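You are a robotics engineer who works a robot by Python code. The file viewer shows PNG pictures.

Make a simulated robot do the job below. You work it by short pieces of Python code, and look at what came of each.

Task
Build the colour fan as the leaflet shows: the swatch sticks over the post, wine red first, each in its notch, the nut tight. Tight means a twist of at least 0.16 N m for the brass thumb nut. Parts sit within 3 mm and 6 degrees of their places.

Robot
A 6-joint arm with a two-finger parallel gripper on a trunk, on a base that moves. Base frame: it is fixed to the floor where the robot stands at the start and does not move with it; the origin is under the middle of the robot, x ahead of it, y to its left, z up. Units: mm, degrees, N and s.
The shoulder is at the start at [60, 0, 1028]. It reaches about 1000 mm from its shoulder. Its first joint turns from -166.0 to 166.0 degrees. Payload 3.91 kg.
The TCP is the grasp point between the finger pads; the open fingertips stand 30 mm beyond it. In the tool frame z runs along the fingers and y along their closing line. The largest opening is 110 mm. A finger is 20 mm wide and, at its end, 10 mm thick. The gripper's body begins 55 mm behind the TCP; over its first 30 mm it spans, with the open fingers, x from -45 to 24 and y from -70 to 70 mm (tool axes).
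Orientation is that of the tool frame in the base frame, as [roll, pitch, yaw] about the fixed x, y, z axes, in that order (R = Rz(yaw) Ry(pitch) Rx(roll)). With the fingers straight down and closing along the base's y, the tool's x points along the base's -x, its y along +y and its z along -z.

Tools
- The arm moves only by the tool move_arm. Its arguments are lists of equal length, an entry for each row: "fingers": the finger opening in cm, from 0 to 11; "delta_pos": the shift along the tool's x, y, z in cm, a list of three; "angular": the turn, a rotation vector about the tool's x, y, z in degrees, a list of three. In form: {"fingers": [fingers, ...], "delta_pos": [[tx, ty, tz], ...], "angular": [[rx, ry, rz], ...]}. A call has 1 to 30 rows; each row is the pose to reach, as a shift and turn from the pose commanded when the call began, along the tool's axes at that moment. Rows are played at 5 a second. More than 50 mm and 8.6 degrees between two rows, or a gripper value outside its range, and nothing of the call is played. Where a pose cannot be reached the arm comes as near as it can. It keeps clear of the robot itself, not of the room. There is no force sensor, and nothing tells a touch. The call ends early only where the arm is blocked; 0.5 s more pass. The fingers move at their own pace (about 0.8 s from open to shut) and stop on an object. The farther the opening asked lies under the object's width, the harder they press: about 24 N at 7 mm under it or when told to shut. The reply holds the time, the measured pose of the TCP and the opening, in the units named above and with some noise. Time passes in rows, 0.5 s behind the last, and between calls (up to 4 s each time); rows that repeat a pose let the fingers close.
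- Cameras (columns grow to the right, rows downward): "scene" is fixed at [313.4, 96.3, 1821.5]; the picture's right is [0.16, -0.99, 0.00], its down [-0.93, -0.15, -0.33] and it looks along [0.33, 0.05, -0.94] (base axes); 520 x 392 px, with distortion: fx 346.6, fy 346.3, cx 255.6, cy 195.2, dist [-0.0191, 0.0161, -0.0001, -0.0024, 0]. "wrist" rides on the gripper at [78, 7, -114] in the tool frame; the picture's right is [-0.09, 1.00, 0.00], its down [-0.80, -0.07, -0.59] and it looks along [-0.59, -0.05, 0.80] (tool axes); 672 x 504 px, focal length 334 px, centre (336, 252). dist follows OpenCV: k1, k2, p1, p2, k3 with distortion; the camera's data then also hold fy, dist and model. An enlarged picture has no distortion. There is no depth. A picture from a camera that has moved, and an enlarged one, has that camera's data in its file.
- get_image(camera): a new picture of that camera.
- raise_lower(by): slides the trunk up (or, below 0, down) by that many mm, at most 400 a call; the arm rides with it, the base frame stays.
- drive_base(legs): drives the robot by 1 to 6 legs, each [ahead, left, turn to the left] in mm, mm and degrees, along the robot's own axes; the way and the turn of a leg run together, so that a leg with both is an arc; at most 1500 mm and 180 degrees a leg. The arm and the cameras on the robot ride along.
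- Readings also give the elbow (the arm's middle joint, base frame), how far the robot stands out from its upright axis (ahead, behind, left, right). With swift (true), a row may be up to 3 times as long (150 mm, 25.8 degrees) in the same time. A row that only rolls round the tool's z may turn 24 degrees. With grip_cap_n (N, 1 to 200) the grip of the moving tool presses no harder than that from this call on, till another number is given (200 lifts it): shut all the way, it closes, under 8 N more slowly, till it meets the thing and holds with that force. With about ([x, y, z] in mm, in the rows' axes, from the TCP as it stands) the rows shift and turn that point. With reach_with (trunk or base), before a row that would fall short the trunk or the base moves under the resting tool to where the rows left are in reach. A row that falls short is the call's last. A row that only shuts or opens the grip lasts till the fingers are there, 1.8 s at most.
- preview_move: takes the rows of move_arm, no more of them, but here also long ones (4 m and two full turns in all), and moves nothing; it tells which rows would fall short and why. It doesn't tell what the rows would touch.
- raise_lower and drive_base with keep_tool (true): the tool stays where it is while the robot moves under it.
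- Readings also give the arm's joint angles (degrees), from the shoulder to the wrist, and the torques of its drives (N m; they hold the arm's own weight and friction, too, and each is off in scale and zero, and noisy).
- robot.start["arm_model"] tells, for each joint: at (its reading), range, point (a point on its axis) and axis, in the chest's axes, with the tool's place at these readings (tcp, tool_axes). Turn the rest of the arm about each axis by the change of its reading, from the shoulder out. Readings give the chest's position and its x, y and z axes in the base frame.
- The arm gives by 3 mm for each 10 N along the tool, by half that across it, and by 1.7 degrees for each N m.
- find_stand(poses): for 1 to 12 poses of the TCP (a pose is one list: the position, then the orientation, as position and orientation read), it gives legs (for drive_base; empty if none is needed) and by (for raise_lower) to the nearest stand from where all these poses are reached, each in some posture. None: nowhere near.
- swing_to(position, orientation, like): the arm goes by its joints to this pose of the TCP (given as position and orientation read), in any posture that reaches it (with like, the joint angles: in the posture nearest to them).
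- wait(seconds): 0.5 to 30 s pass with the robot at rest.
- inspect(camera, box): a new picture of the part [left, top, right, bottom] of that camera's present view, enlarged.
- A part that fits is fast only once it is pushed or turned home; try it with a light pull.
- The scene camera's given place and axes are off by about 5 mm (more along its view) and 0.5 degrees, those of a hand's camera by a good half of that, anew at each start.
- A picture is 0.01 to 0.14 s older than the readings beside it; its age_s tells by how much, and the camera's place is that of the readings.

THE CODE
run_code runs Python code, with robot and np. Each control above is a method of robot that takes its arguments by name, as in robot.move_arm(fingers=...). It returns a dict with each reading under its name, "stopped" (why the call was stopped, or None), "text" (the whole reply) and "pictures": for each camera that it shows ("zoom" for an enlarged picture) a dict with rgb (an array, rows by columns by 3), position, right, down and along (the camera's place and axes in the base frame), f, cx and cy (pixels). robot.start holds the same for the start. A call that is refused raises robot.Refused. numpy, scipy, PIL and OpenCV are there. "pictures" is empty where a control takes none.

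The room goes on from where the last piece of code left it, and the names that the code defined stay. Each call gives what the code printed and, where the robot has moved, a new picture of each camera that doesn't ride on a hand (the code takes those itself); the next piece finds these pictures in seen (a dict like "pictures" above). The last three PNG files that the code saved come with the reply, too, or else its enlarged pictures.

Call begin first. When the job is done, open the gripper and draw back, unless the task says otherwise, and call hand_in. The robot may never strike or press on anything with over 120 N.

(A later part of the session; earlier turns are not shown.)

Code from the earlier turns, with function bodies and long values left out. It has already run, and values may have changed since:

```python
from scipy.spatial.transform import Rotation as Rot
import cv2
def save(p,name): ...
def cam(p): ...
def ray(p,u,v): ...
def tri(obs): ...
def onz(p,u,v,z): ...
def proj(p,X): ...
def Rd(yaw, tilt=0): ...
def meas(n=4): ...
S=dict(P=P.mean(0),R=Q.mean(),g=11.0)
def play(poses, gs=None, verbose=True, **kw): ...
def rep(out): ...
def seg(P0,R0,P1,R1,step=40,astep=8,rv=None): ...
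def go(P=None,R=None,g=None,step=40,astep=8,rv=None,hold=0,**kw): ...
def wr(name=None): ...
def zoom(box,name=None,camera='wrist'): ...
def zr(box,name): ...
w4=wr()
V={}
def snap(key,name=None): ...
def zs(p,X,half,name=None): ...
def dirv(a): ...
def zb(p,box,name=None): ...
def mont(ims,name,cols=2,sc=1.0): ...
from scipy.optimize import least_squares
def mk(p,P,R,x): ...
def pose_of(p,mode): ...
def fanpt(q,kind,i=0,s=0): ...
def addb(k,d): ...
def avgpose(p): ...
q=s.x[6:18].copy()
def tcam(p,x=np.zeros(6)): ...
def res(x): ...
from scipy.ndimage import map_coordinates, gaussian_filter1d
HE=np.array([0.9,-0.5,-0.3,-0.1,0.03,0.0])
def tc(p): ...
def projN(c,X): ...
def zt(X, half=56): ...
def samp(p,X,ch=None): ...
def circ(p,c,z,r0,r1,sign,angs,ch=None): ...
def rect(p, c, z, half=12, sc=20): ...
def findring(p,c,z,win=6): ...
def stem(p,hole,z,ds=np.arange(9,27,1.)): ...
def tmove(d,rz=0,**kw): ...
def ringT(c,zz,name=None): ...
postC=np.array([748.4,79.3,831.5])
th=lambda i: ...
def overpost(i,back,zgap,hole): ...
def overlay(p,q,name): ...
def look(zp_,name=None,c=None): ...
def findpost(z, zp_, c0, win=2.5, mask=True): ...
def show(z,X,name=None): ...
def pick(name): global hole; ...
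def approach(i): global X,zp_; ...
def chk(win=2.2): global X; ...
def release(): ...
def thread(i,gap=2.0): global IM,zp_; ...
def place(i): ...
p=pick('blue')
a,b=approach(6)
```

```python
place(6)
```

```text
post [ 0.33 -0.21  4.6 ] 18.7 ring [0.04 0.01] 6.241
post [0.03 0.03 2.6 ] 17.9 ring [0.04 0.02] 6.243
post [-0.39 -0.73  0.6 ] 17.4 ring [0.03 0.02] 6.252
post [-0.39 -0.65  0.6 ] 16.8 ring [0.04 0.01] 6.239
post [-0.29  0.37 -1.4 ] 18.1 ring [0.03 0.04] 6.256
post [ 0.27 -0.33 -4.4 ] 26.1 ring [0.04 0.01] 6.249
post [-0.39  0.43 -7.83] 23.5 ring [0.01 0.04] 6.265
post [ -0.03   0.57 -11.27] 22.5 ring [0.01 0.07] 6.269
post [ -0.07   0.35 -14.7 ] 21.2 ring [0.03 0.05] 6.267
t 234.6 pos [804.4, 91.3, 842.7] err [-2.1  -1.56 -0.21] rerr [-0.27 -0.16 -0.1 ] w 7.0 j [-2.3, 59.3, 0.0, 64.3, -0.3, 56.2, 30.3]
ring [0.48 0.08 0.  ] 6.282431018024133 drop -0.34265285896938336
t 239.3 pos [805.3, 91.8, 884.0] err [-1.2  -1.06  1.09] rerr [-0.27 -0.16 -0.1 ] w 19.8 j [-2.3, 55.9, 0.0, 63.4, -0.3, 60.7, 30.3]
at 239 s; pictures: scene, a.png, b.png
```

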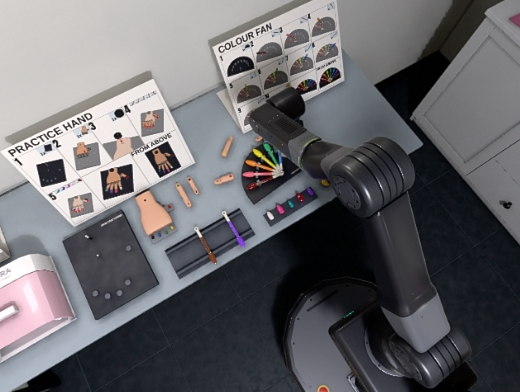

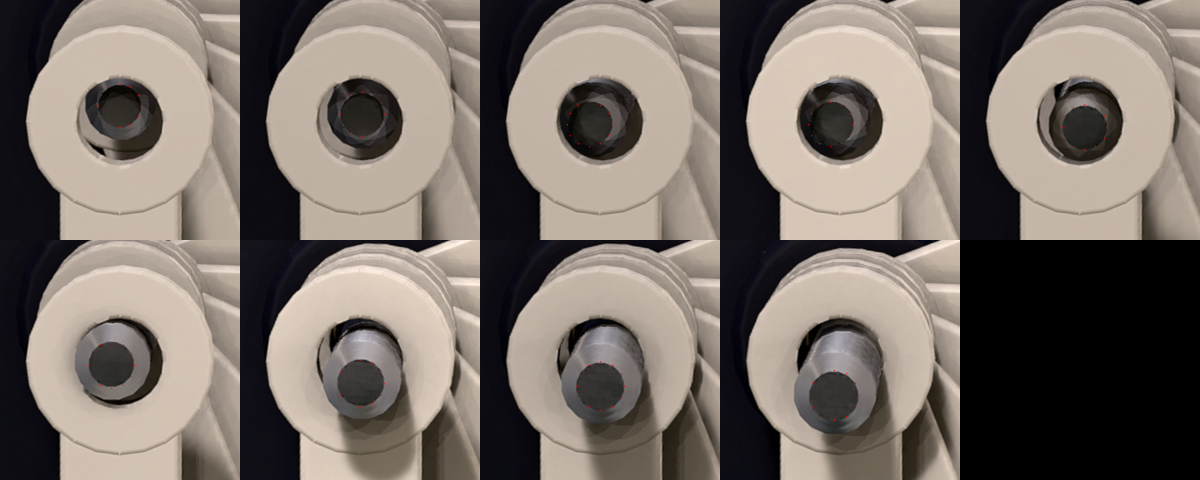

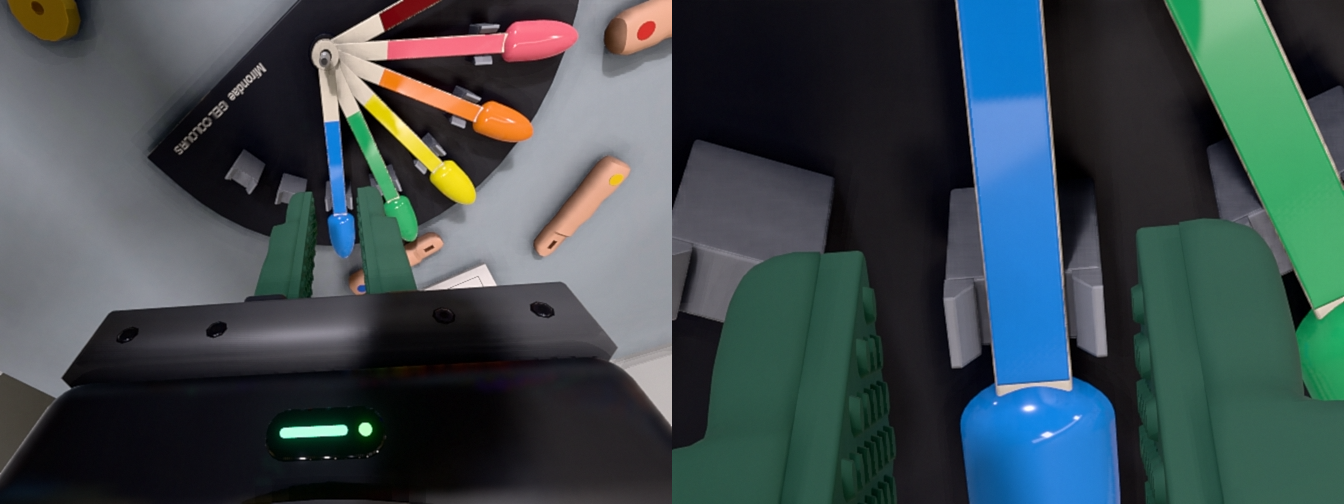

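```python
p=pick('purple')
a,b=approach(7);mont([p,a],'o.png')
```

```text
hover (array([60.33,  0.63, 39.  ]), np.float64(6.254468311179311), 0.029892393924468852) -0.03 8.07 0.73
low (array([60.01,  0.72, 25.8 ]), np.float64(6.22923836670013), 0.02921199823267262) -0.08 8.04
t 251.4 pos [547.3, 199.6, 823.2] err [-1.83 -0.23  0.2 ] rerr [-0.33  0.24 -0.13] w 7.2 j [-29.7, 53.5, 0.0, 82.4, 0.2, 44.3, -149.9]
t 253.1 pos [546.3, 199.6, 860.4] err [-2.83 -0.23  1.4 ] rerr [-0.19  0.23 -0.13] w 7.2 j [-29.8, 49.6, 0.0, 82.4, 0.1, 48.1, -149.8]
held (array([59.25, -0.01, 25.6 ]), np.float64(6.215448986294181), 0.0415466574330523) -0.04 8.01
hole [59.1  -0.06 26.65]
t 261.7 pos [816.5, 65.9, 869.4] err [-2.98 -1.31  1.15] rerr [0.21 0.07 0.1 ] w 7.2 j [0.3, 56.6, 0.0, 64.9, 0.2, 58.4, 49.3]
post [12.33  0.85 10.1 ] 11.871763229370117
at 262 s; pictures: scene, o.png
```

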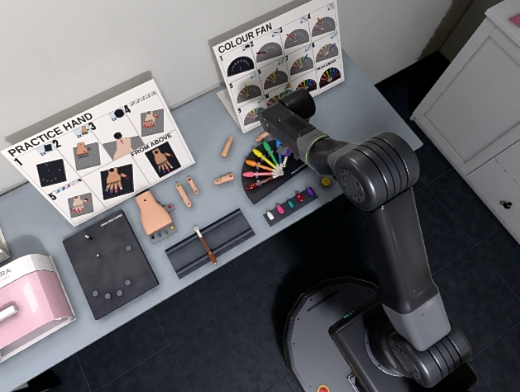

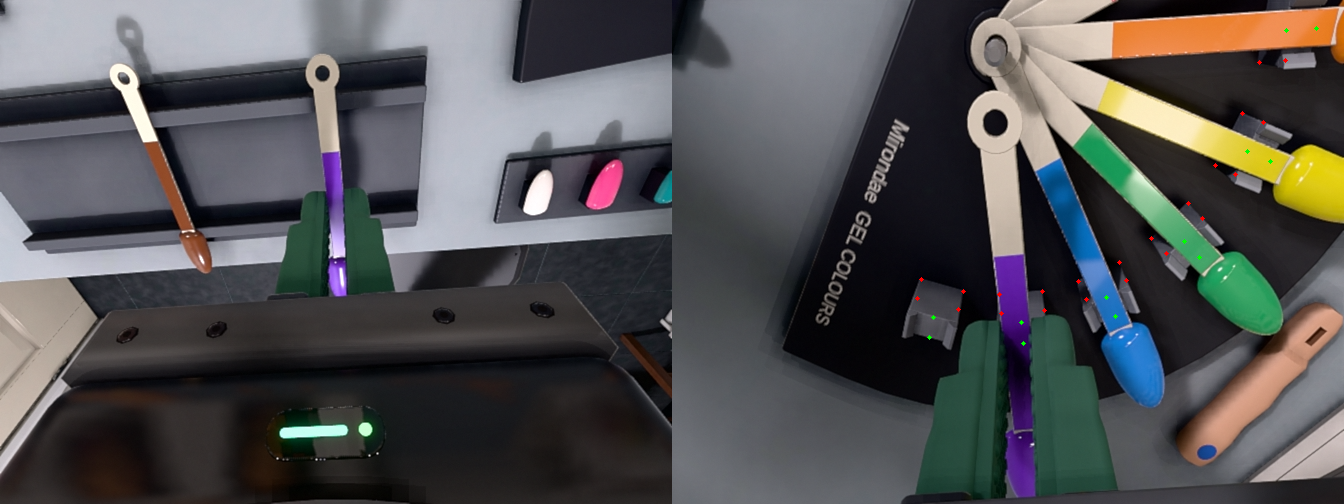

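```python
place(7)
```

```text
post [ 0.41 -1.07  4.6 ] 12.9 ring [-0.   -0.02] 6.239
post [ 0.47 -0.45  4.6 ] 14.8 ring [-0.04 -0.02] 6.221
post [0.35 0.21 4.6 ] 13.5 ring [-0.03 -0.01] 6.227
post [-0.39 -0.21  2.6 ] 14.2 ring [-0.06 -0.02] 6.221
post [-0.01  1.05  0.6 ] 14.2 ring [-0.02 -0.  ] 6.233
post [0.11 0.05 0.6 ] 18.0 ring [-0.   -0.01] 6.229
post [-0.19 -0.15 -1.4 ] 16.3 ring [-0.01 -0.01] 6.235
post [-0.39  0.15 -4.4 ] 12.0 ring [0.02 0.01] 6.246
post [ 0.47  0.31 -8.5 ] 13.2 ring [0.04 0.01] 6.243
post [  0.75   0.25 -12.6 ] 13.2 ring [0.04 0.  ] 6.248
t 270.2 pos [804.6, 69.1, 845.8] err [-2.2  -0.83  0.25] rerr [0.21 0.07 0.1 ] w 7.2 j [-0.5, 57.8, 0.0, 67.0, 0.2, 55.1, 50.2]
ring [0.46 0.14 0.  ] 6.136379910018478 drop 2.4966272339265583
t 274.6 pos [806.3, 70.4, 884.8] err [-0.5   0.47 -0.75] rerr [0.23 0.16 0.1 ] w 20.1 j [-0.6, 54.5, 0.0, 66.1, 0.2, 59.3, 50.3]
at 275 s; pictures: scene, a.png, b.png
```

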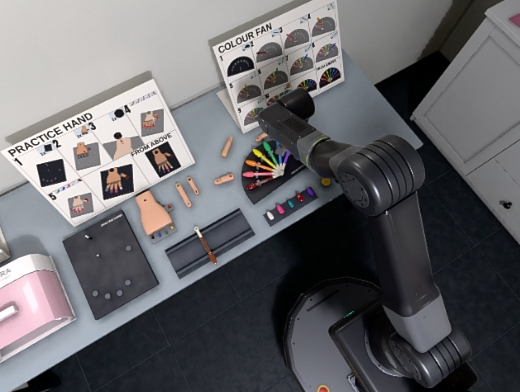

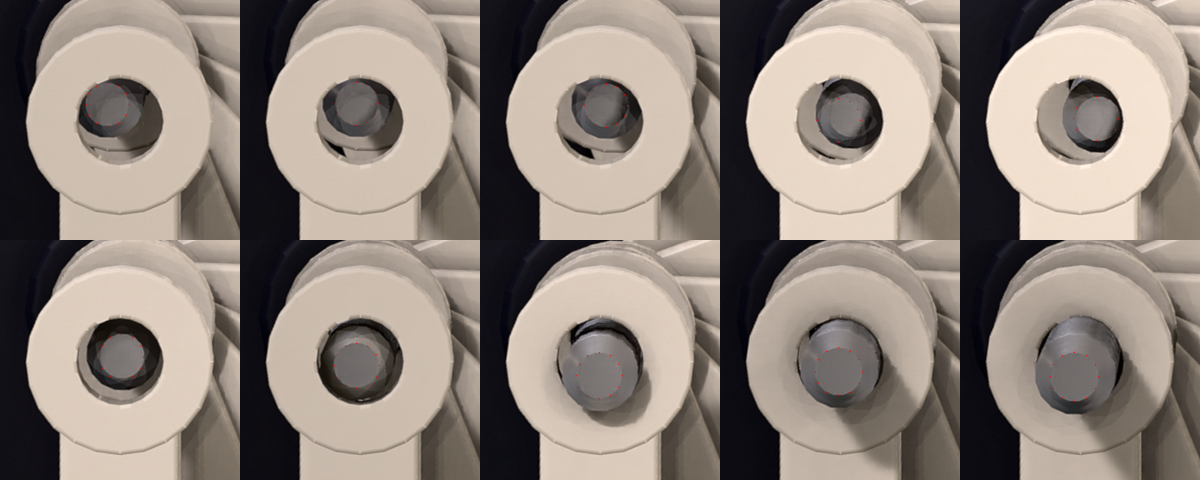

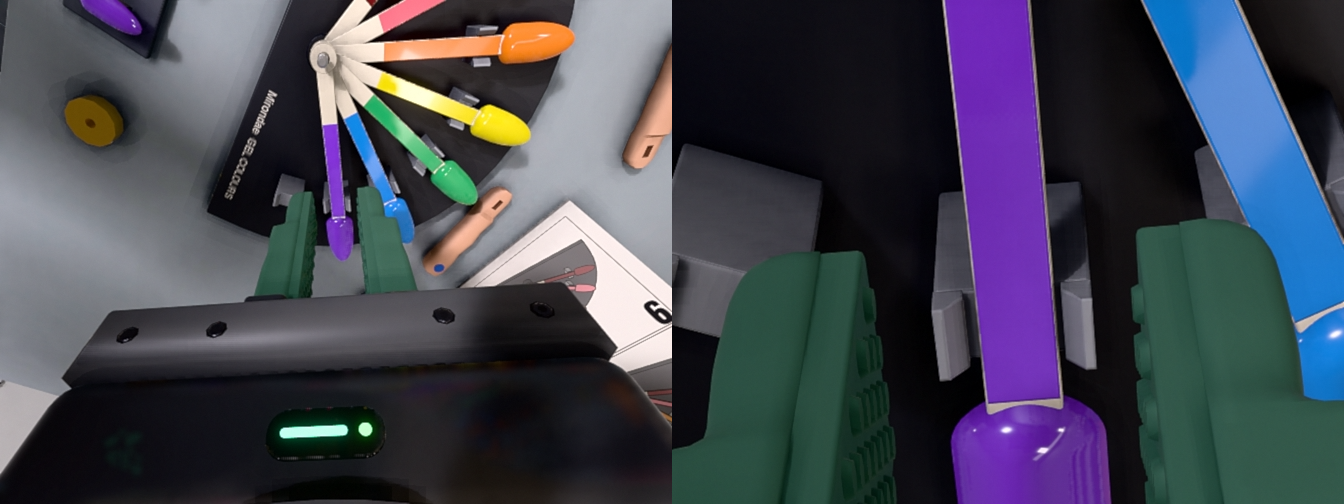

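```python
p=pick('brown')
a,b=approach(8);mont([p,a],'o.png')
```

```text
hover (array([60.76,  0.75, 39.  ]), np.float64(6.1856718856836554), 0.01782250777973493) 0.04 7.98 0.68
low (array([59.52, -0.66, 25.8 ]), np.float64(6.254572340112942), 0.03444751217579034) -0.02 8.1
t 286.7 pos [485.4, 272.9, 823.7] err [-2.63 -0.89  0.7 ] rerr [-0.27  0.17 -0.16] w 7.1 j [-37.9, 57.2, 0.0, 73.6, 0.1, 49.4, -141.6]
t 288.2 pos [486.7, 272.5, 859.0] err [-1.33 -1.29  0.  ] rerr [-0.2   0.09 -0.16] w 7.1 j [-37.9, 53.7, 0.0, 73.4, 0.1, 53.1, -141.6]
held (array([59.18,  0.01, 25.6 ]), np.float64(6.305403154138448), 0.01660087921050879) 0.05 8.13
hole [59.31  0.06 24.64]
t 298.2 pos [808.2, 41.6, 867.9] err [-1.69  0.35  1.66] rerr [-0.39  0.12  0.1 ] w 7.1 j [1.5, 54.7, 0.0, 69.4, -0.2, 56.1, 70.2]
post [13.09  0.15 10.1 ] 12.654998779296875
at 298 s; pictures: scene, o.png
```

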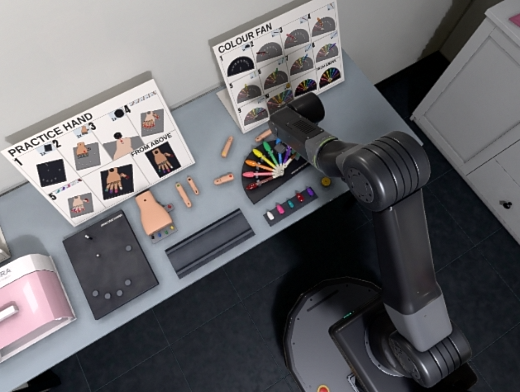

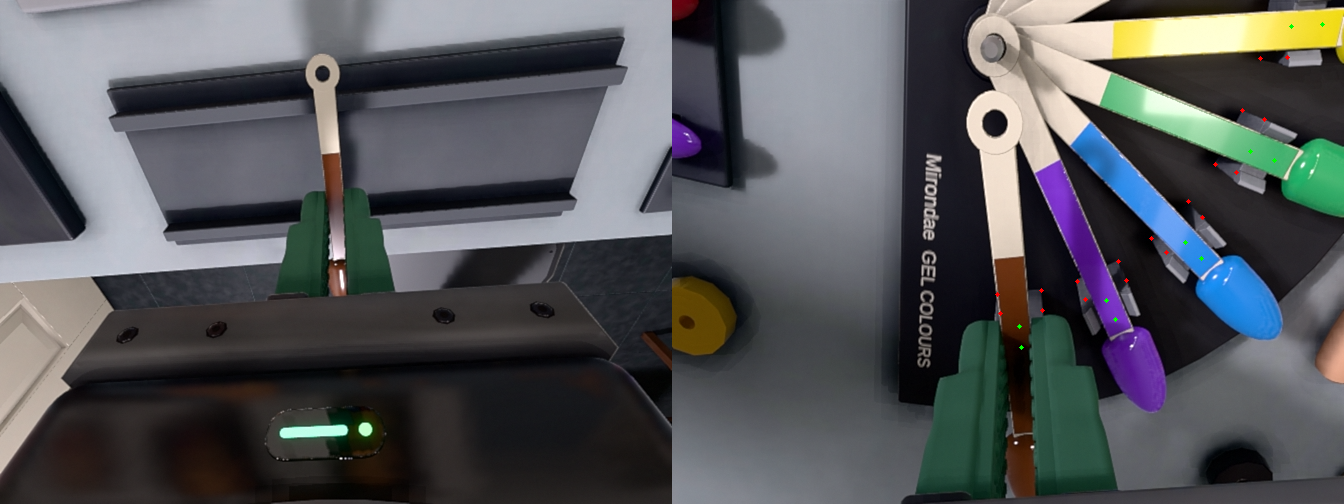

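```python
place(8)
```

```text
post [ 0.49 -0.09  4.6 ] 12.4 ring [-0.07 -0.16] 6.203
post [-0.03  0.67  2.6 ] 14.5 ring [-0.07 -0.16] 6.199
post [0.37 0.29 0.6 ] 16.5 ring [-0.06 -0.16] 6.195
post [-0.43 -0.01 -1.4 ] 15.2 ring [-0.06 -0.15] 6.212
post [-0.27 -0.27 -4.4 ] 11.7 ring [-0.07 -0.16] 6.215
post [ 0.49 -0.37 -7.45] 12.8 ring [ 0.02 -0.15] 6.228
post [ -0.09   0.09 -10.5 ] 12.0 ring [ 0.02 -0.13] 6.246
t 304.7 pos [796.9, 48.3, 846.2] err [-1.71 -0.24  0.56] rerr [-0.39  0.12  0.1 ] w 7.1 j [0.3, 56.0, 0.0, 70.9, -0.2, 53.2, 71.4]
ring [0.55 0.54 0.  ] 6.071377500749479 drop 4.0090211433566125
t 309.5 pos [796.1, 49.4, 885.6] err [-2.51  0.86 -0.04] rerr [-0.43  0.26  0.2 ] w 20.1 j [0.3, 52.5, 0.0, 70.4, -0.2, 57.4, 71.5]
at 310 s; pictures: scene, a.png, b.png
```

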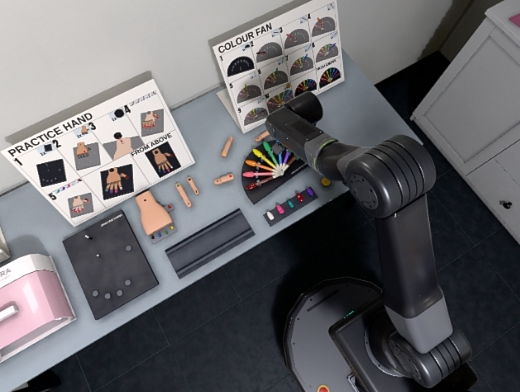

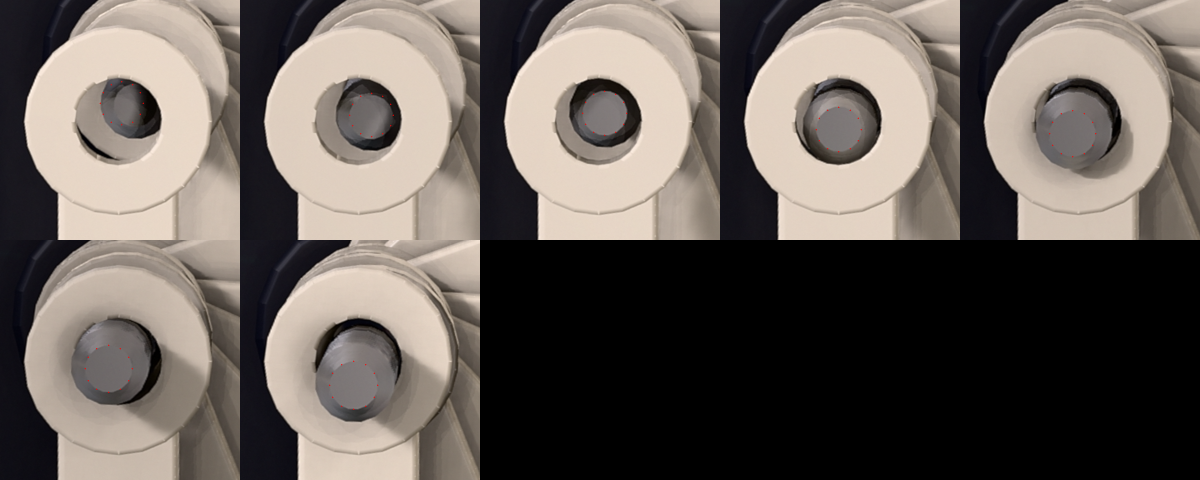

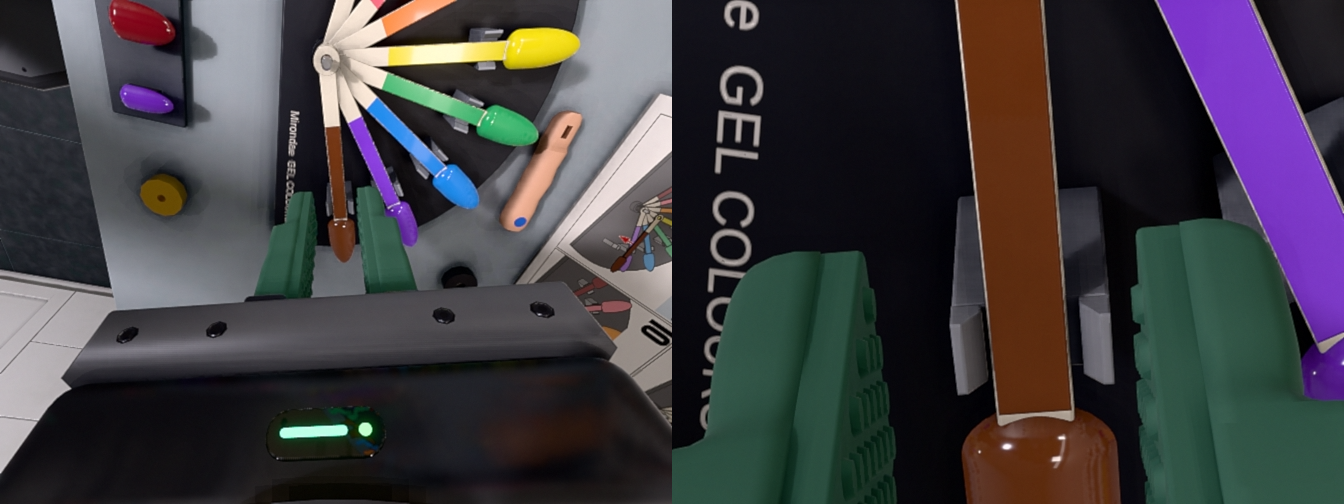

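```python
go([S['P'][0],S['P'][1],910],g=6.0)
go(np.r_[postC[:2],885]-dirv(45)*50,Rd(225,-28))
p=snap('S1','a.png');V['S1z']=zs(p,[746.4,80,815],56,'b.png')
nutW,e=tri([(w4,353,135),(V['D'],145,121),(V['C'],219,279)]);print(nutW,e)
go(np.r_[nutW[:2],860]-dirv(225)*10,Rd(225))
p=snap('N1');V['N1z']=zs(p,nutW,56,'c.png')
```

```text
t 310.5 pos [797.0, 47.1, 910.0] err [-1.61 -1.44  0.  ] rerr [0.07 0.31 0.1 ] w 60.0 j [0.5, 50.2, 0.0, 70.0, 0.3, 59.9, 71.0]
t 313.1 pos [711.2, 43.8, 885.8] err [-1.84 -0.14  0.8 ] rerr [-0. -0.  0.] w 60.0 j [-5.3, 40.6, 0.0, 103.0, -1.9, 8.3, 2.2]
[745.79 -64.8  792.07] [1.16, 1.71, 1.23]
t 314.9 pos [750.9, -59.6, 860.7] err [-1.96 -1.87  0.7 ] rerr [-0.07  0.21  0.2 ] w 60.0 j [6.8, 46.5, 0.0, 89.3, 0.1, 44.3, -11.9]
at 315 s; pictures: scene, a.png, b.png, c.png
```

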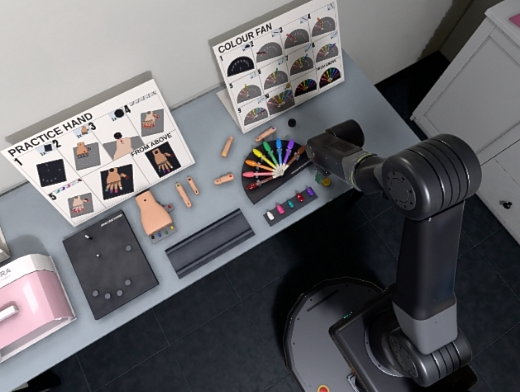

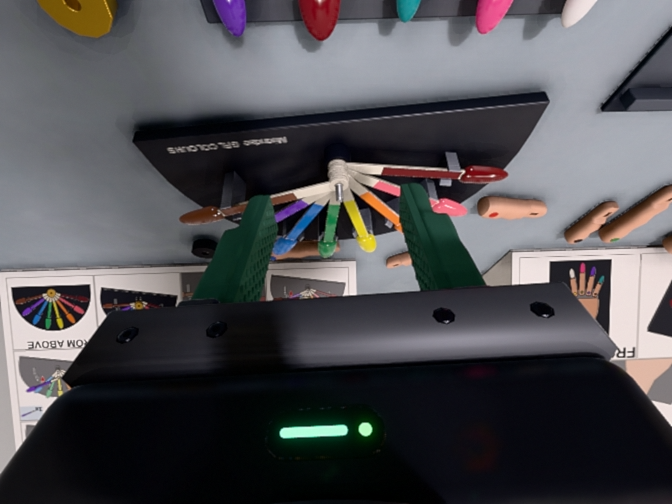

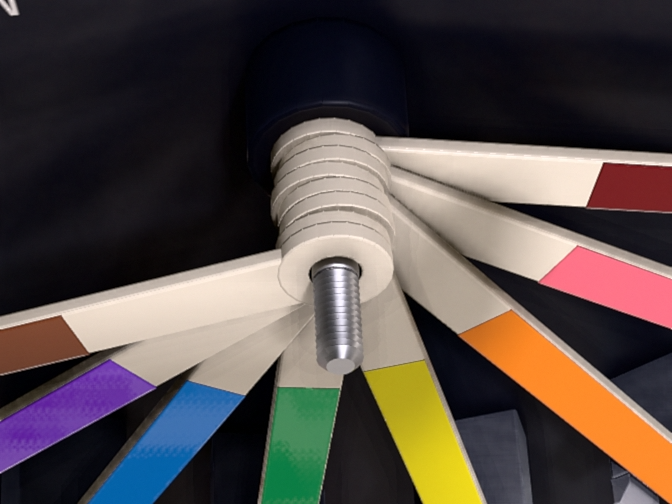

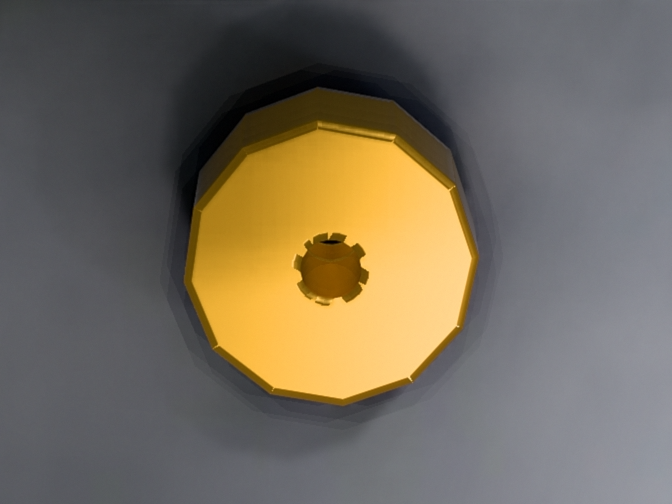

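```python
go(np.r_[nutW[:2],850]+dirv(225)*45,Rd(225))
p=snap('N2');V['N2z']=zs(p,nutW,56,'a.png')
go(np.r_[nutW[:2],850]-dirv(225)*55,Rd(225))
p=snap('N3');V['N3z']=zs(p,nutW,60,'b.png')
```

```text
t 316.3 pos [712.7, -96.9, 850.3] err [-1.27 -0.28  0.3 ] rerr [0.07 0.07 0.  ] w 60.0 j [8.1, 43.9, 0.0, 98.6, 0.1, 37.4, -13.3]
t 317.8 pos [782.0, -26.2, 849.7] err [-2.68 -0.29 -0.3 ] rerr [-0.07  0.21 -0.  ] w 60.0 j [5.6, 51.0, 0.0, 81.4, 0.0, 47.7, -10.6]
at 318 s; pictures: scene, a.png, b.png
```

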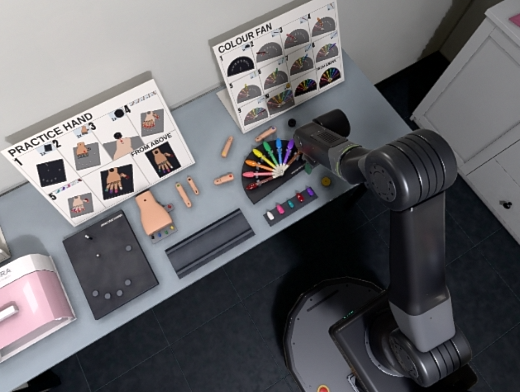

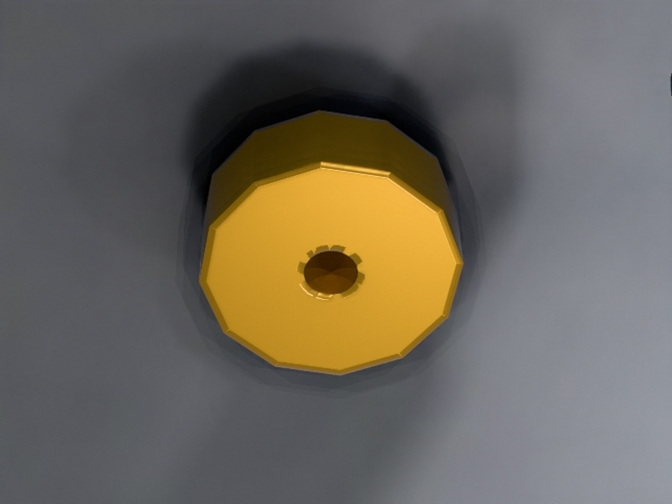

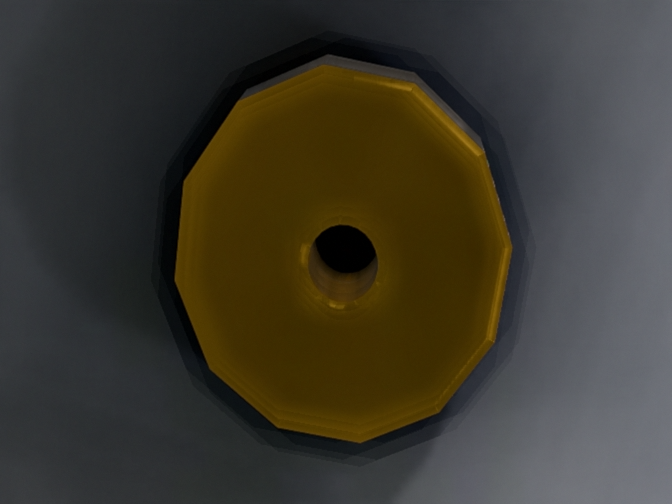

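```python
NT={'N1z':[(318,122),(397,137),(456,187),(478,257),(463,327),(412,381),(344,405),(272,393),(214,348),(185,282),(198,210),(245,152)],
'N2z':[(321,163),(390,173),(443,210),(463,264),(448,318),(403,357),(342,375),(277,366),(224,332),(199,280),(210,226),(254,183)],
'N3z':[(324,65),(415,82),(484,152),(512,247),(494,343),(439,414),(361,443),(276,428),(209,367),(175,280),(184,180),(239,101)]}
NB={'N1z':{0:(320,87),1:(393,100),2:(450,147),11:(247,113)},'N2z':{0:(321,111),1:(387,121),2:(437,158),11:(255,131),10:(212,175)},'N3z':{0:(328,55),1:(415,73)}}
def nutv(x,k,bot=False): return np.array([x[0],x[1],x[2]-(x[5] if bot else 0)])+dirv(x[3]-30*k)*x[4]
for mode in 'cmg':
    def res(x):
        o=[]
        for j,k in enumerate(NT):
            P,R=pose_of(V[k],mode);c=mk(V[k],P+x[6+3*j:9+3*j],R,HE)
            for i,uv in enumerate(NT[k]): o+=list(proj(c,nutv(x,i))-uv)
            for i,uv in NB[k].items(): o+=list(proj(c,nutv(x,i,True))-uv)
        return np.r_[o,x[6:]/.7]
    s=least_squares(res,np.r_[746,-65,792,225,13,10,np.zeros(9)]);print(mode,s.x,np.abs(s.fun).max())
```

```text
c [747.94 -63.42 792.04 224.84  14.02  10.15  -0.1   -0.99   0.98   0.52
   0.16  -0.59  -0.41   0.82  -0.39] 3.0759808090547267
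m [745.69 -64.28 793.38 224.81  13.92  10.11  -0.07   0.1    0.62   0.13
  -0.04  -0.55  -0.06  -0.06  -0.07] 3.0776329208968036
g [745.56 -65.41 795.11 224.9   13.72   9.95  -0.18  -0.03   0.5   -0.27
   0.44  -0.4    0.46  -0.41  -0.11] 3.19281935956451
at 318 s; pictures: none, as the robot has not moved
```

```python
nutC=np.array([747.9,-63.6,792.3])
go(nutC+[0,0,50],Rd(239.85),g=4.2);go(nutC+[0,0,36],step=8,hold=1)
NR,NH=13.97,10.15
def nutT(x,k,bot=False):
    a=np.radians(x[3]+30*k);return np.array([x[0]+NR*np.cos(a),x[1]+NR*np.sin(a),x[2]+(NH if bot else 0)])
def nutdraw(z,x):
    im=z['rgb'].copy();c=tc(z)
    for k in range(12):
        u,v=projN(c,nutT(x,k));cv2.circle(im,(int(round(u-.5)),int(round(v-.5))),2,(255,0,0),-1)
        if np.cos(np.radians(x[3]+30*k))>.3:
            u,v=projN(c,nutT(x,k,True));cv2.circle(im,(int(round(u-.5)),int(round(v-.5))),2,(0,255,255),-1)
    return im
def nutfit(z,x0,ks=None,fixz=False):
    # edge-based fit: far-side top edges and near-side bottom edges against the background
    c=tc(z);im=cv2.GaussianBlur(z['rgb'].astype(np.float32),(0,0),.8);g=(im[...,0]-im[...,2])/(im[...,0]+im[...,2]+20)
    x=np.array(x0,float)
    for win in (25,10,5,4):
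        ob=[]
        for k in range(12):
            ca=np.cos(np.radians(x[3]+30*k+15))
            if abs(ca-.1)<.35: continue
            bot=ca>0
            a,b=projN(c,nutT(x,k,bot)),projN(c,nutT(x,k+1,bot));n=np.array([(b-a)[1],-(b-a)[0]]);n/=np.linalg.norm(n)
            if n@(a-projN(c,[x[0],x[1],x[2]+5]))<0:n=-n
            for t in np.linspace(.15,.85,8):
                s_=np.arange(-win,win+.01,.25);pt=a+(b-a)*t+s_[:,None]*n
                d=np.gradient(map_coordinates(g,[pt[:,1]-.5,pt[:,0]-.5],order=1,mode='nearest'));ob.append((k,bot,pt[d.argmin()]))
        def res(y):
            o=[]
            for k,bot,pt in ob:
                a,b=projN(c,nutT(y,k,bot)),projN(c,nutT(y,k+1,bot));e=(b-a)/np.linalg.norm(b-a);o.append(e[0]*(pt-a)[1]-e[1]*(pt-a)[0])
            return np.r_[o,(y[2]-x0[2])*(100 if fixz else .3)]
        s=least_squares(res,x,loss='soft_l1',f_scale=.7);x=s.x
    return x,float(np.median(np.abs(s.fun)))
z=zt([0,0,40],56);x,e=nutfit(z,[0,0,36,15]);print(x,e);mont([z,nutdraw(z,x)],'a.png')
```

```text
t 319.2 pos [746.5, -64.5, 842.3] err [-1.4 -0.9  0. ] rerr [ 0.01  0.22 -0.05] w 44.1 j [7.0, 48.0, 0.0, 90.7, 0.1, 41.4, -26.7]
t 320.4 pos [748.3, -64.5, 829.5] err [ 0.4 -0.9  1.2] rerr [-0.05 -0.09 -0.15] w 42.5 j [6.9, 49.5, 0.0, 91.0, -0.2, 39.3, -26.3]
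[-0.18  0.84 36.46 14.77] 0.46680735648602223
at 320 s; pictures: scene, a.png
```

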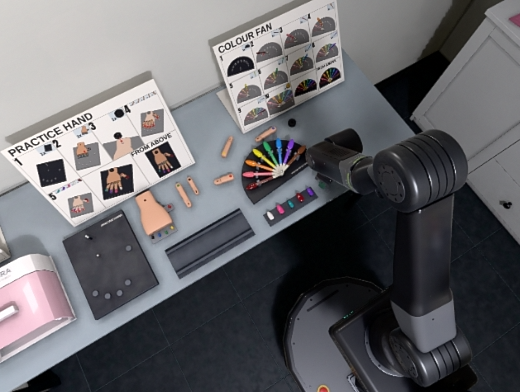

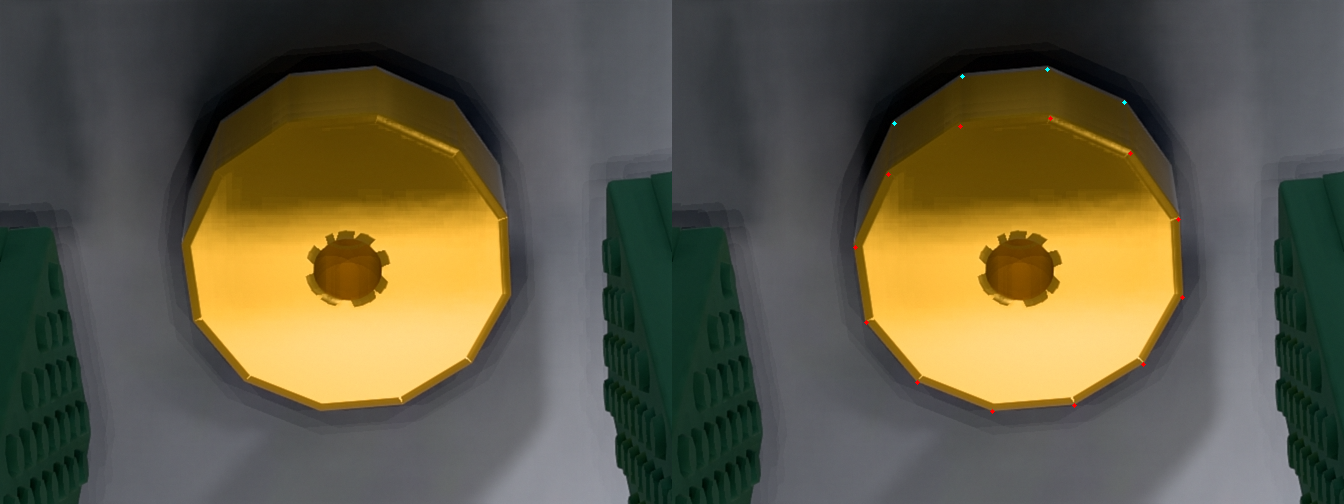

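```python
tmove([x[0],x[1],14.3],rz=x[3]-15,step=5,hold=2)
z=zt([0,0,26],56);x,e=nutfit(z,[0,0,22,15]);print(x,e)
if max(abs(x[0]),abs(x[1]))>.6 or abs(x[2]-22)>.8:
    tmove([x[0]*.8,x[1]*.8,(x[2]-22)*.8],hold=2);z=zt([0,0,26],56);x,e=nutfit(z,[0,0,22,15]);print(x,e)
im1=nutdraw(z,x);xpre=x.copy()
go(g=0,hold=7,grip_cap_n=15)
tmove([0,0,-6],step=3);tmove([0,0,-40],step=15)
z=zt([0,0,26],56);x,e=nutfit(z,xpre,fixz=True);print(x,e);mont([im1,nutdraw(z,x)],'a.png')
```

```text
t 321.5 pos [744.8, -63.1, 816.0] err [-2.46 -0.08  2.  ] rerr [-0.05 -0.09  0.12] w 42.5 j [6.7, 51.1, 0.0, 91.0, -0.2, 37.9, -26.6]
[ 0.35 -0.77 23.12 15.01] 0.3363245974528784
t 322.2 pos [745.2, -64.3, 814.0] err [-2.46 -0.73  0.9 ] rerr [-0.05 -0.09  0.12] w 42.5 j [6.8, 51.2, 0.0, 91.1, -0.2, 37.6, -26.7]
[-0.47 -0.39 21.38 15.03] 0.2959047930981331
t 324.8 pos [745.6, -64.5, 814.0] err [-2.06 -0.93  0.9 ] rerr [-0.09  0.05  0.12] w 27.5 j [6.8, 51.3, 0.0, 90.9, -0.1, 37.9, -26.8]
t 325.6 pos [745.6, -62.7, 819.9] err [-2.06  0.87  0.8 ] rerr [-0.04  0.14  0.12] w 27.5 j [6.8, 50.6, 0.0, 91.0, -0.1, 38.5, -26.8]
t 326.7 pos [746.6, -63.3, 859.3] err [-1.06  0.27  0.2 ] rerr [-0.09  0.05  0.12] w 27.5 j [6.8, 46.1, 0.0, 90.6, -0.1, 43.4, -26.8]
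[ 0.28 -0.09 21.39 14.96] 0.912867648916766
at 327 s; pictures: scene, a.png
```

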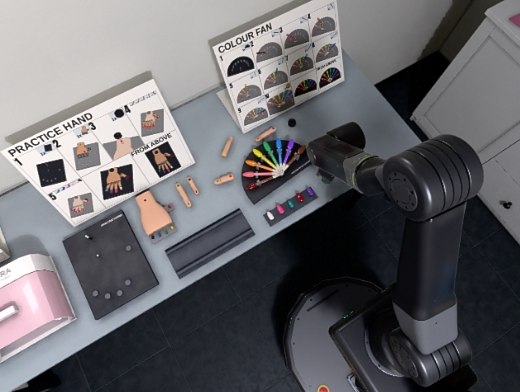

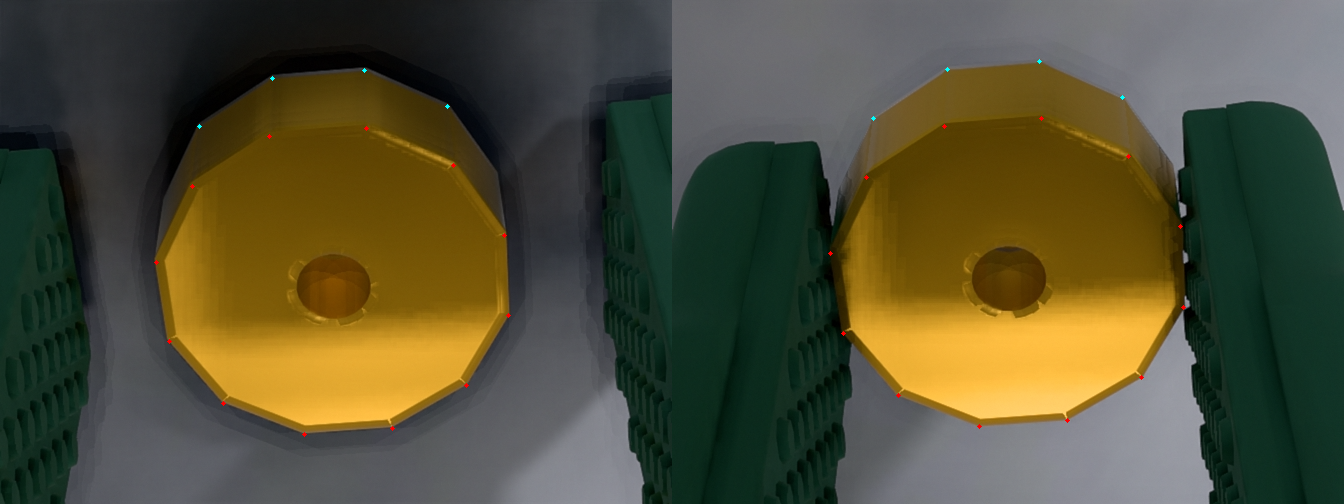

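```python
x,e=nutfit(z,x);print(x,e);nut=x.copy()
go([S['P'][0],S['P'][1],900])
y0=S['R'].as_euler('xyz',degrees=True)[2]%360
R=Rd(30)
go(np.r_[postC[:2],900]-dirv(30)*24,R,rv=[0,0,y0-390])
go(postC+[0,0,32.8+5]-dirv(30)*24,R,step=12,hold=2)
p=snap('P1','a.png')
z1=zt([16,0,36],56);save(z1,'b.png')
print(nutfit(zt([0,0,26],56),nut))
```

```text
[-0.1  -0.11 22.05 14.93] 0.27428114892031097
t 327.6 pos [746.9, -65.1, 900.3] err [-0.76 -1.53  0.3 ] rerr [-0.04  0.14  0.12] w 27.5 j [6.9, 41.8, 0.0, 89.6, -0.1, 48.7, -26.9]
t 332.0 pos [725.0, 67.4, 900.1] err [-2.62  0.1   0.1 ] rerr [-0.22 -0.01  0.  ] w 27.5 j [-6.0, 46.6, 0.0, 79.5, -0.2, 54.1, -163.9]
t 333.0 pos [725.8, 68.4, 870.3] err [-1.82  1.1   1.  ] rerr [-0.22 -0.01 -0.1 ] w 27.5 j [-6.0, 49.5, 0.0, 80.2, -0.2, 50.4, -163.8]
(array([ 0.53, -0.02, 20.77, 15.14]), 0.518134001700175)
at 334 s; pictures: scene, a.png, b.png
```

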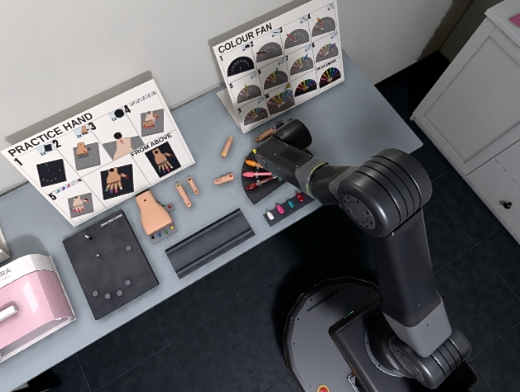

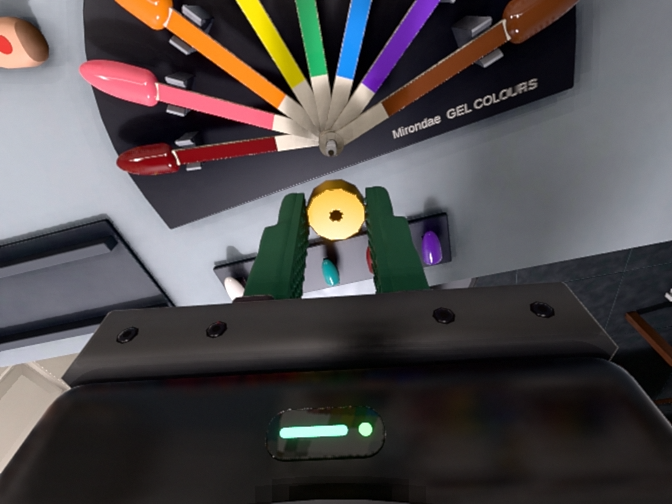

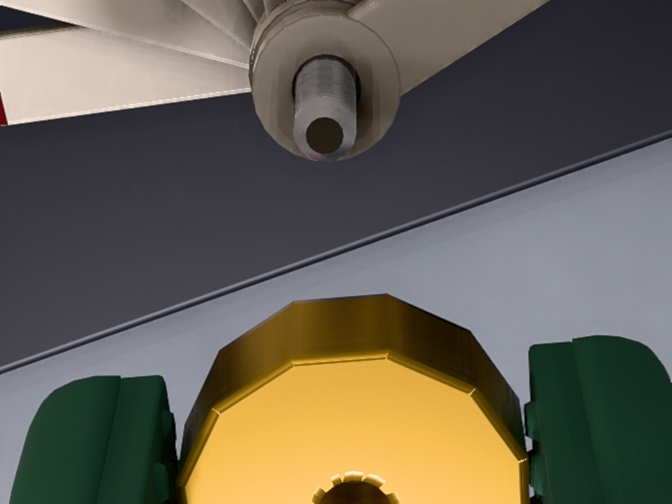

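```python
X,s_=findpost(z1,37.8,[24,0],win=4,mask=False);print(X,s_)
qt=q.copy();qt[:4]=[X[0],-X[1],-37.8-q[11],122.3-30]
za=zoom([130,0,250,180]);zb_=zoom([430,0,590,120])
mont([overlay(za,qt,'o.png'),overlay(zb_,qt,'o.png')],'o.png')
ref=[zoom([250,40,430,175]),zoom([380,50,560,185]),zoom([130,60,310,195])]
zn_=zt([0,0,26],56);xx,e=nutfit(zn_,nut);mont([nutdraw(zn_,nut),ref[0]],'a.png')
```

```text
[24.61 -0.29 37.8 ] 22.656387329101562
at 334 s; pictures: o.png, a.png
```

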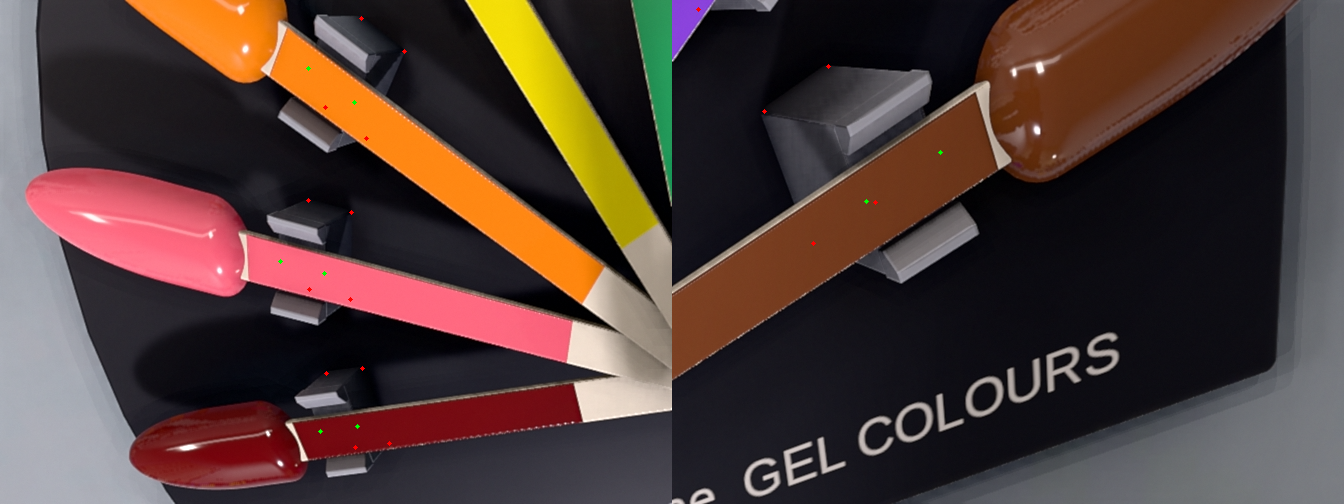

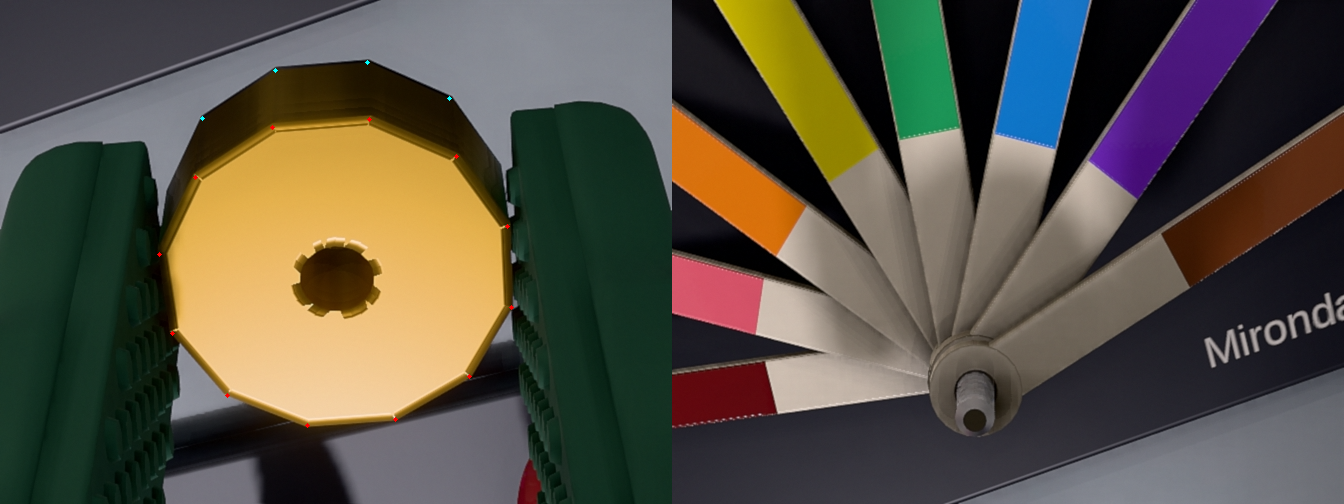

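```python
postT=X.copy()
cb={1:(100,387),2:(88,306),3:(120,230),4:(183,164),5:(258,134),6:(353,141),7:(442,178),8:(505,260)}
FE=[(onz(tc(ref[0]),*uv,37.8+11.5+2.1*(8-i)),ref[0]) for i,uv in cb.items()]
for uv in [(405,130),(432,122),(460,110),(495,98),(525,86)]:
    FE.append((onz(tc(V['P1']),*uv,37.8+38.2),ref[1]))
print([round(float(np.hypot(*(f[0]-postT)[:2])),1) for f in FE])
FP=[rect(r_,f,f[2],half=5,sc=10) for f,r_ in FE]
def track(T0):
    # T0: guess (t, rotvec) taking reference tool coords to present tool coords, about the post top
    T=np.array(T0,float);f=lambda T,X:Rot.from_rotvec(T[3:],degrees=True).apply(X-postT)+postT+T[:3]
    c0=tc(dict(f=333.5,cx=336,cy=252));zs_=[]
    for grp in (range(0,8),range(8,13)):
        uv=np.array([projN(c0,f(T,FE[k][0])) for k in grp]);m=(uv.min(0)+uv.max(0))/2
        z=zoom([m[0]-95,m[1]-71,m[0]+95,m[1]+71]);zs_+=[z]*len(grp)
    for it in range(2):
        ob=[]
        for k,(X0,_) in enumerate(FE):
            Xp=f(T,X0);im=rect(zs_[k],Xp,Xp[2],half=8,sc=10)
            m=cv2.matchTemplate(im,FP[k],cv2.TM_CCOEFF_NORMED);j,i=np.unravel_index(m.argmax(),m.shape)
            if m.max()<.7 or min(i,j)==0 or max(i,j)==m.shape[0]-1: continue
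            sp=lambda a,b,c:.5*(a-c)/(a-2*b+c)
            dj=j+sp(*m[j-1:j+2,i])-30;di=i+sp(*m[j,i-1:i+2])-30
            ob.append((k,projN(tc(zs_[k]),Xp+[-dj/10,di/10,0])))
        s=least_squares(lambda T:np.r_[np.concatenate([projN(tc(zs_[k]),f(T,FE[k][0]))-uv for k,uv in ob]),T[3:5]/.25],T,loss='soft_l1');T=s.x
    return T,len(ob),float(np.abs(s.fun).mean())
d=np.array([postT[0]-nut[0],postT[1]-nut[1],0]);tmove(d,step=10,hold=1);tmove([0,0,2],hold=2)
T,n_,e=track([-d[0],-d[1],-2,0,0,0]);print(T,n_,e,'post in tool',postT+T[:3])
p=wr('a.png')
```

```text
[29.7, 30.4, 29.5, 29.6, 29.7, 29.4, 30.3, 29.9, 40.9, 55.3, 70.0, 87.9, 102.7]
t 334.7 pos [747.3, 78.9, 870.2] err [-1.63 -0.91  0.9 ] rerr [-0.22 -0.01 -0.1 ] w 27.5 j [-5.3, 51.8, 0.0, 75.4, -0.2, 53.0, -164.5]
t 335.5 pos [746.5, 79.7, 868.5] err [-2.43 -0.11  1.2 ] rerr [-0.22 -0.01 -0.1 ] w 27.5 j [-5.3, 52.0, 0.0, 75.4, -0.2, 52.8, -164.5]
[-24.53  -0.21  -2.47  -0.     0.06  -0.12] 13 0.1934029806785719 post in tool [ 0.08 -0.5  35.33]
at 336 s; pictures: scene, a.png
```

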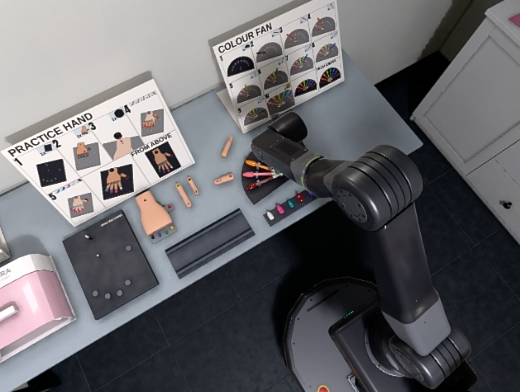

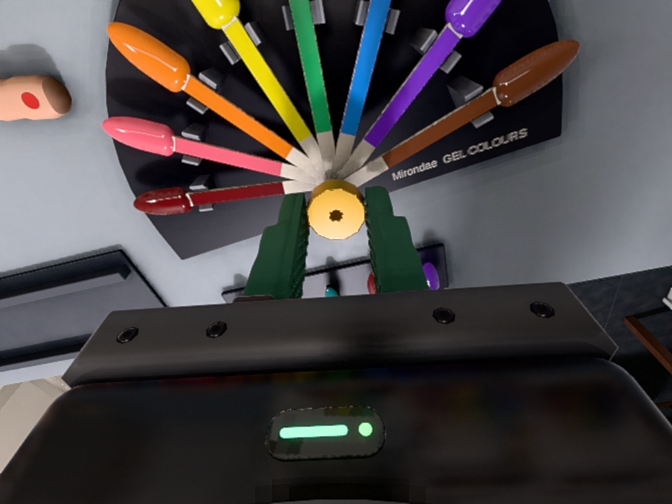

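```python
def tq(n=3): return np.mean([robot.wait(seconds=.5)['joint torques'] for _ in range(n)],0)
def dstep(dz):
    global T
    e_=(postT+T[:3]-nut[:3])[:2]*.6
    tmove([e_[0],e_[1],dz],step=1,hold=1,verbose=False)
    T0=T.copy();T0[:3]-=[e_[0],e_[1],dz];T,n_,e=track(T0)
    print('cmd z',round(S['P'][2],2),'post in tool',postT+T[:3],'lag',round(S['P'][2]-869.3+37.8-(postT+T[:3])[2],2),'rot',T[3:],n_,round(e,2),'tq',tq())
print(tq())
for k in range(4): dstep(1.5)
z=zt([0,0,26],56);save(nutdraw_:=dict(rgb=nutdraw(z,nut)),'a.png')
```

```text
[  0.01 -31.91  -0.44  -8.5   -0.51  -0.11   0.09]
cmd z 865.8 post in tool [-0.29 -0.3  33.41] lag 0.89 rot [-0.02  0.12 -0.11] 13 0.26 tq [  0.15 -31.92  -0.34  -8.6   -0.51  -0.1    0.12]
cmd z 864.3 post in tool [ 0.44  0.14 32.64] lag 0.16 rot [ 0.01  0.1  -0.12] 13 0.22 tq [ -0.19 -30.9   -0.28  -8.79  -0.43  -0.28   0.11]
cmd z 862.8 post in tool [ 0.69  0.22 32.23] lag -0.93 rot [ 0.03  0.22 -0.11] 13 0.29 tq [ -0.29 -31.98  -0.3   -9.83  -0.53  -0.65   0.1 ]
cmd z 861.3 post in tool [ 0.71  0.03 30.13] lag -0.33 rot [ 0.    0.33 -0.13] 13 0.29 tq [  0.47 -31.71  -0.33 -10.56  -0.75  -0.82   0.1 ]
at 346 s; pictures: scene, a.png
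```

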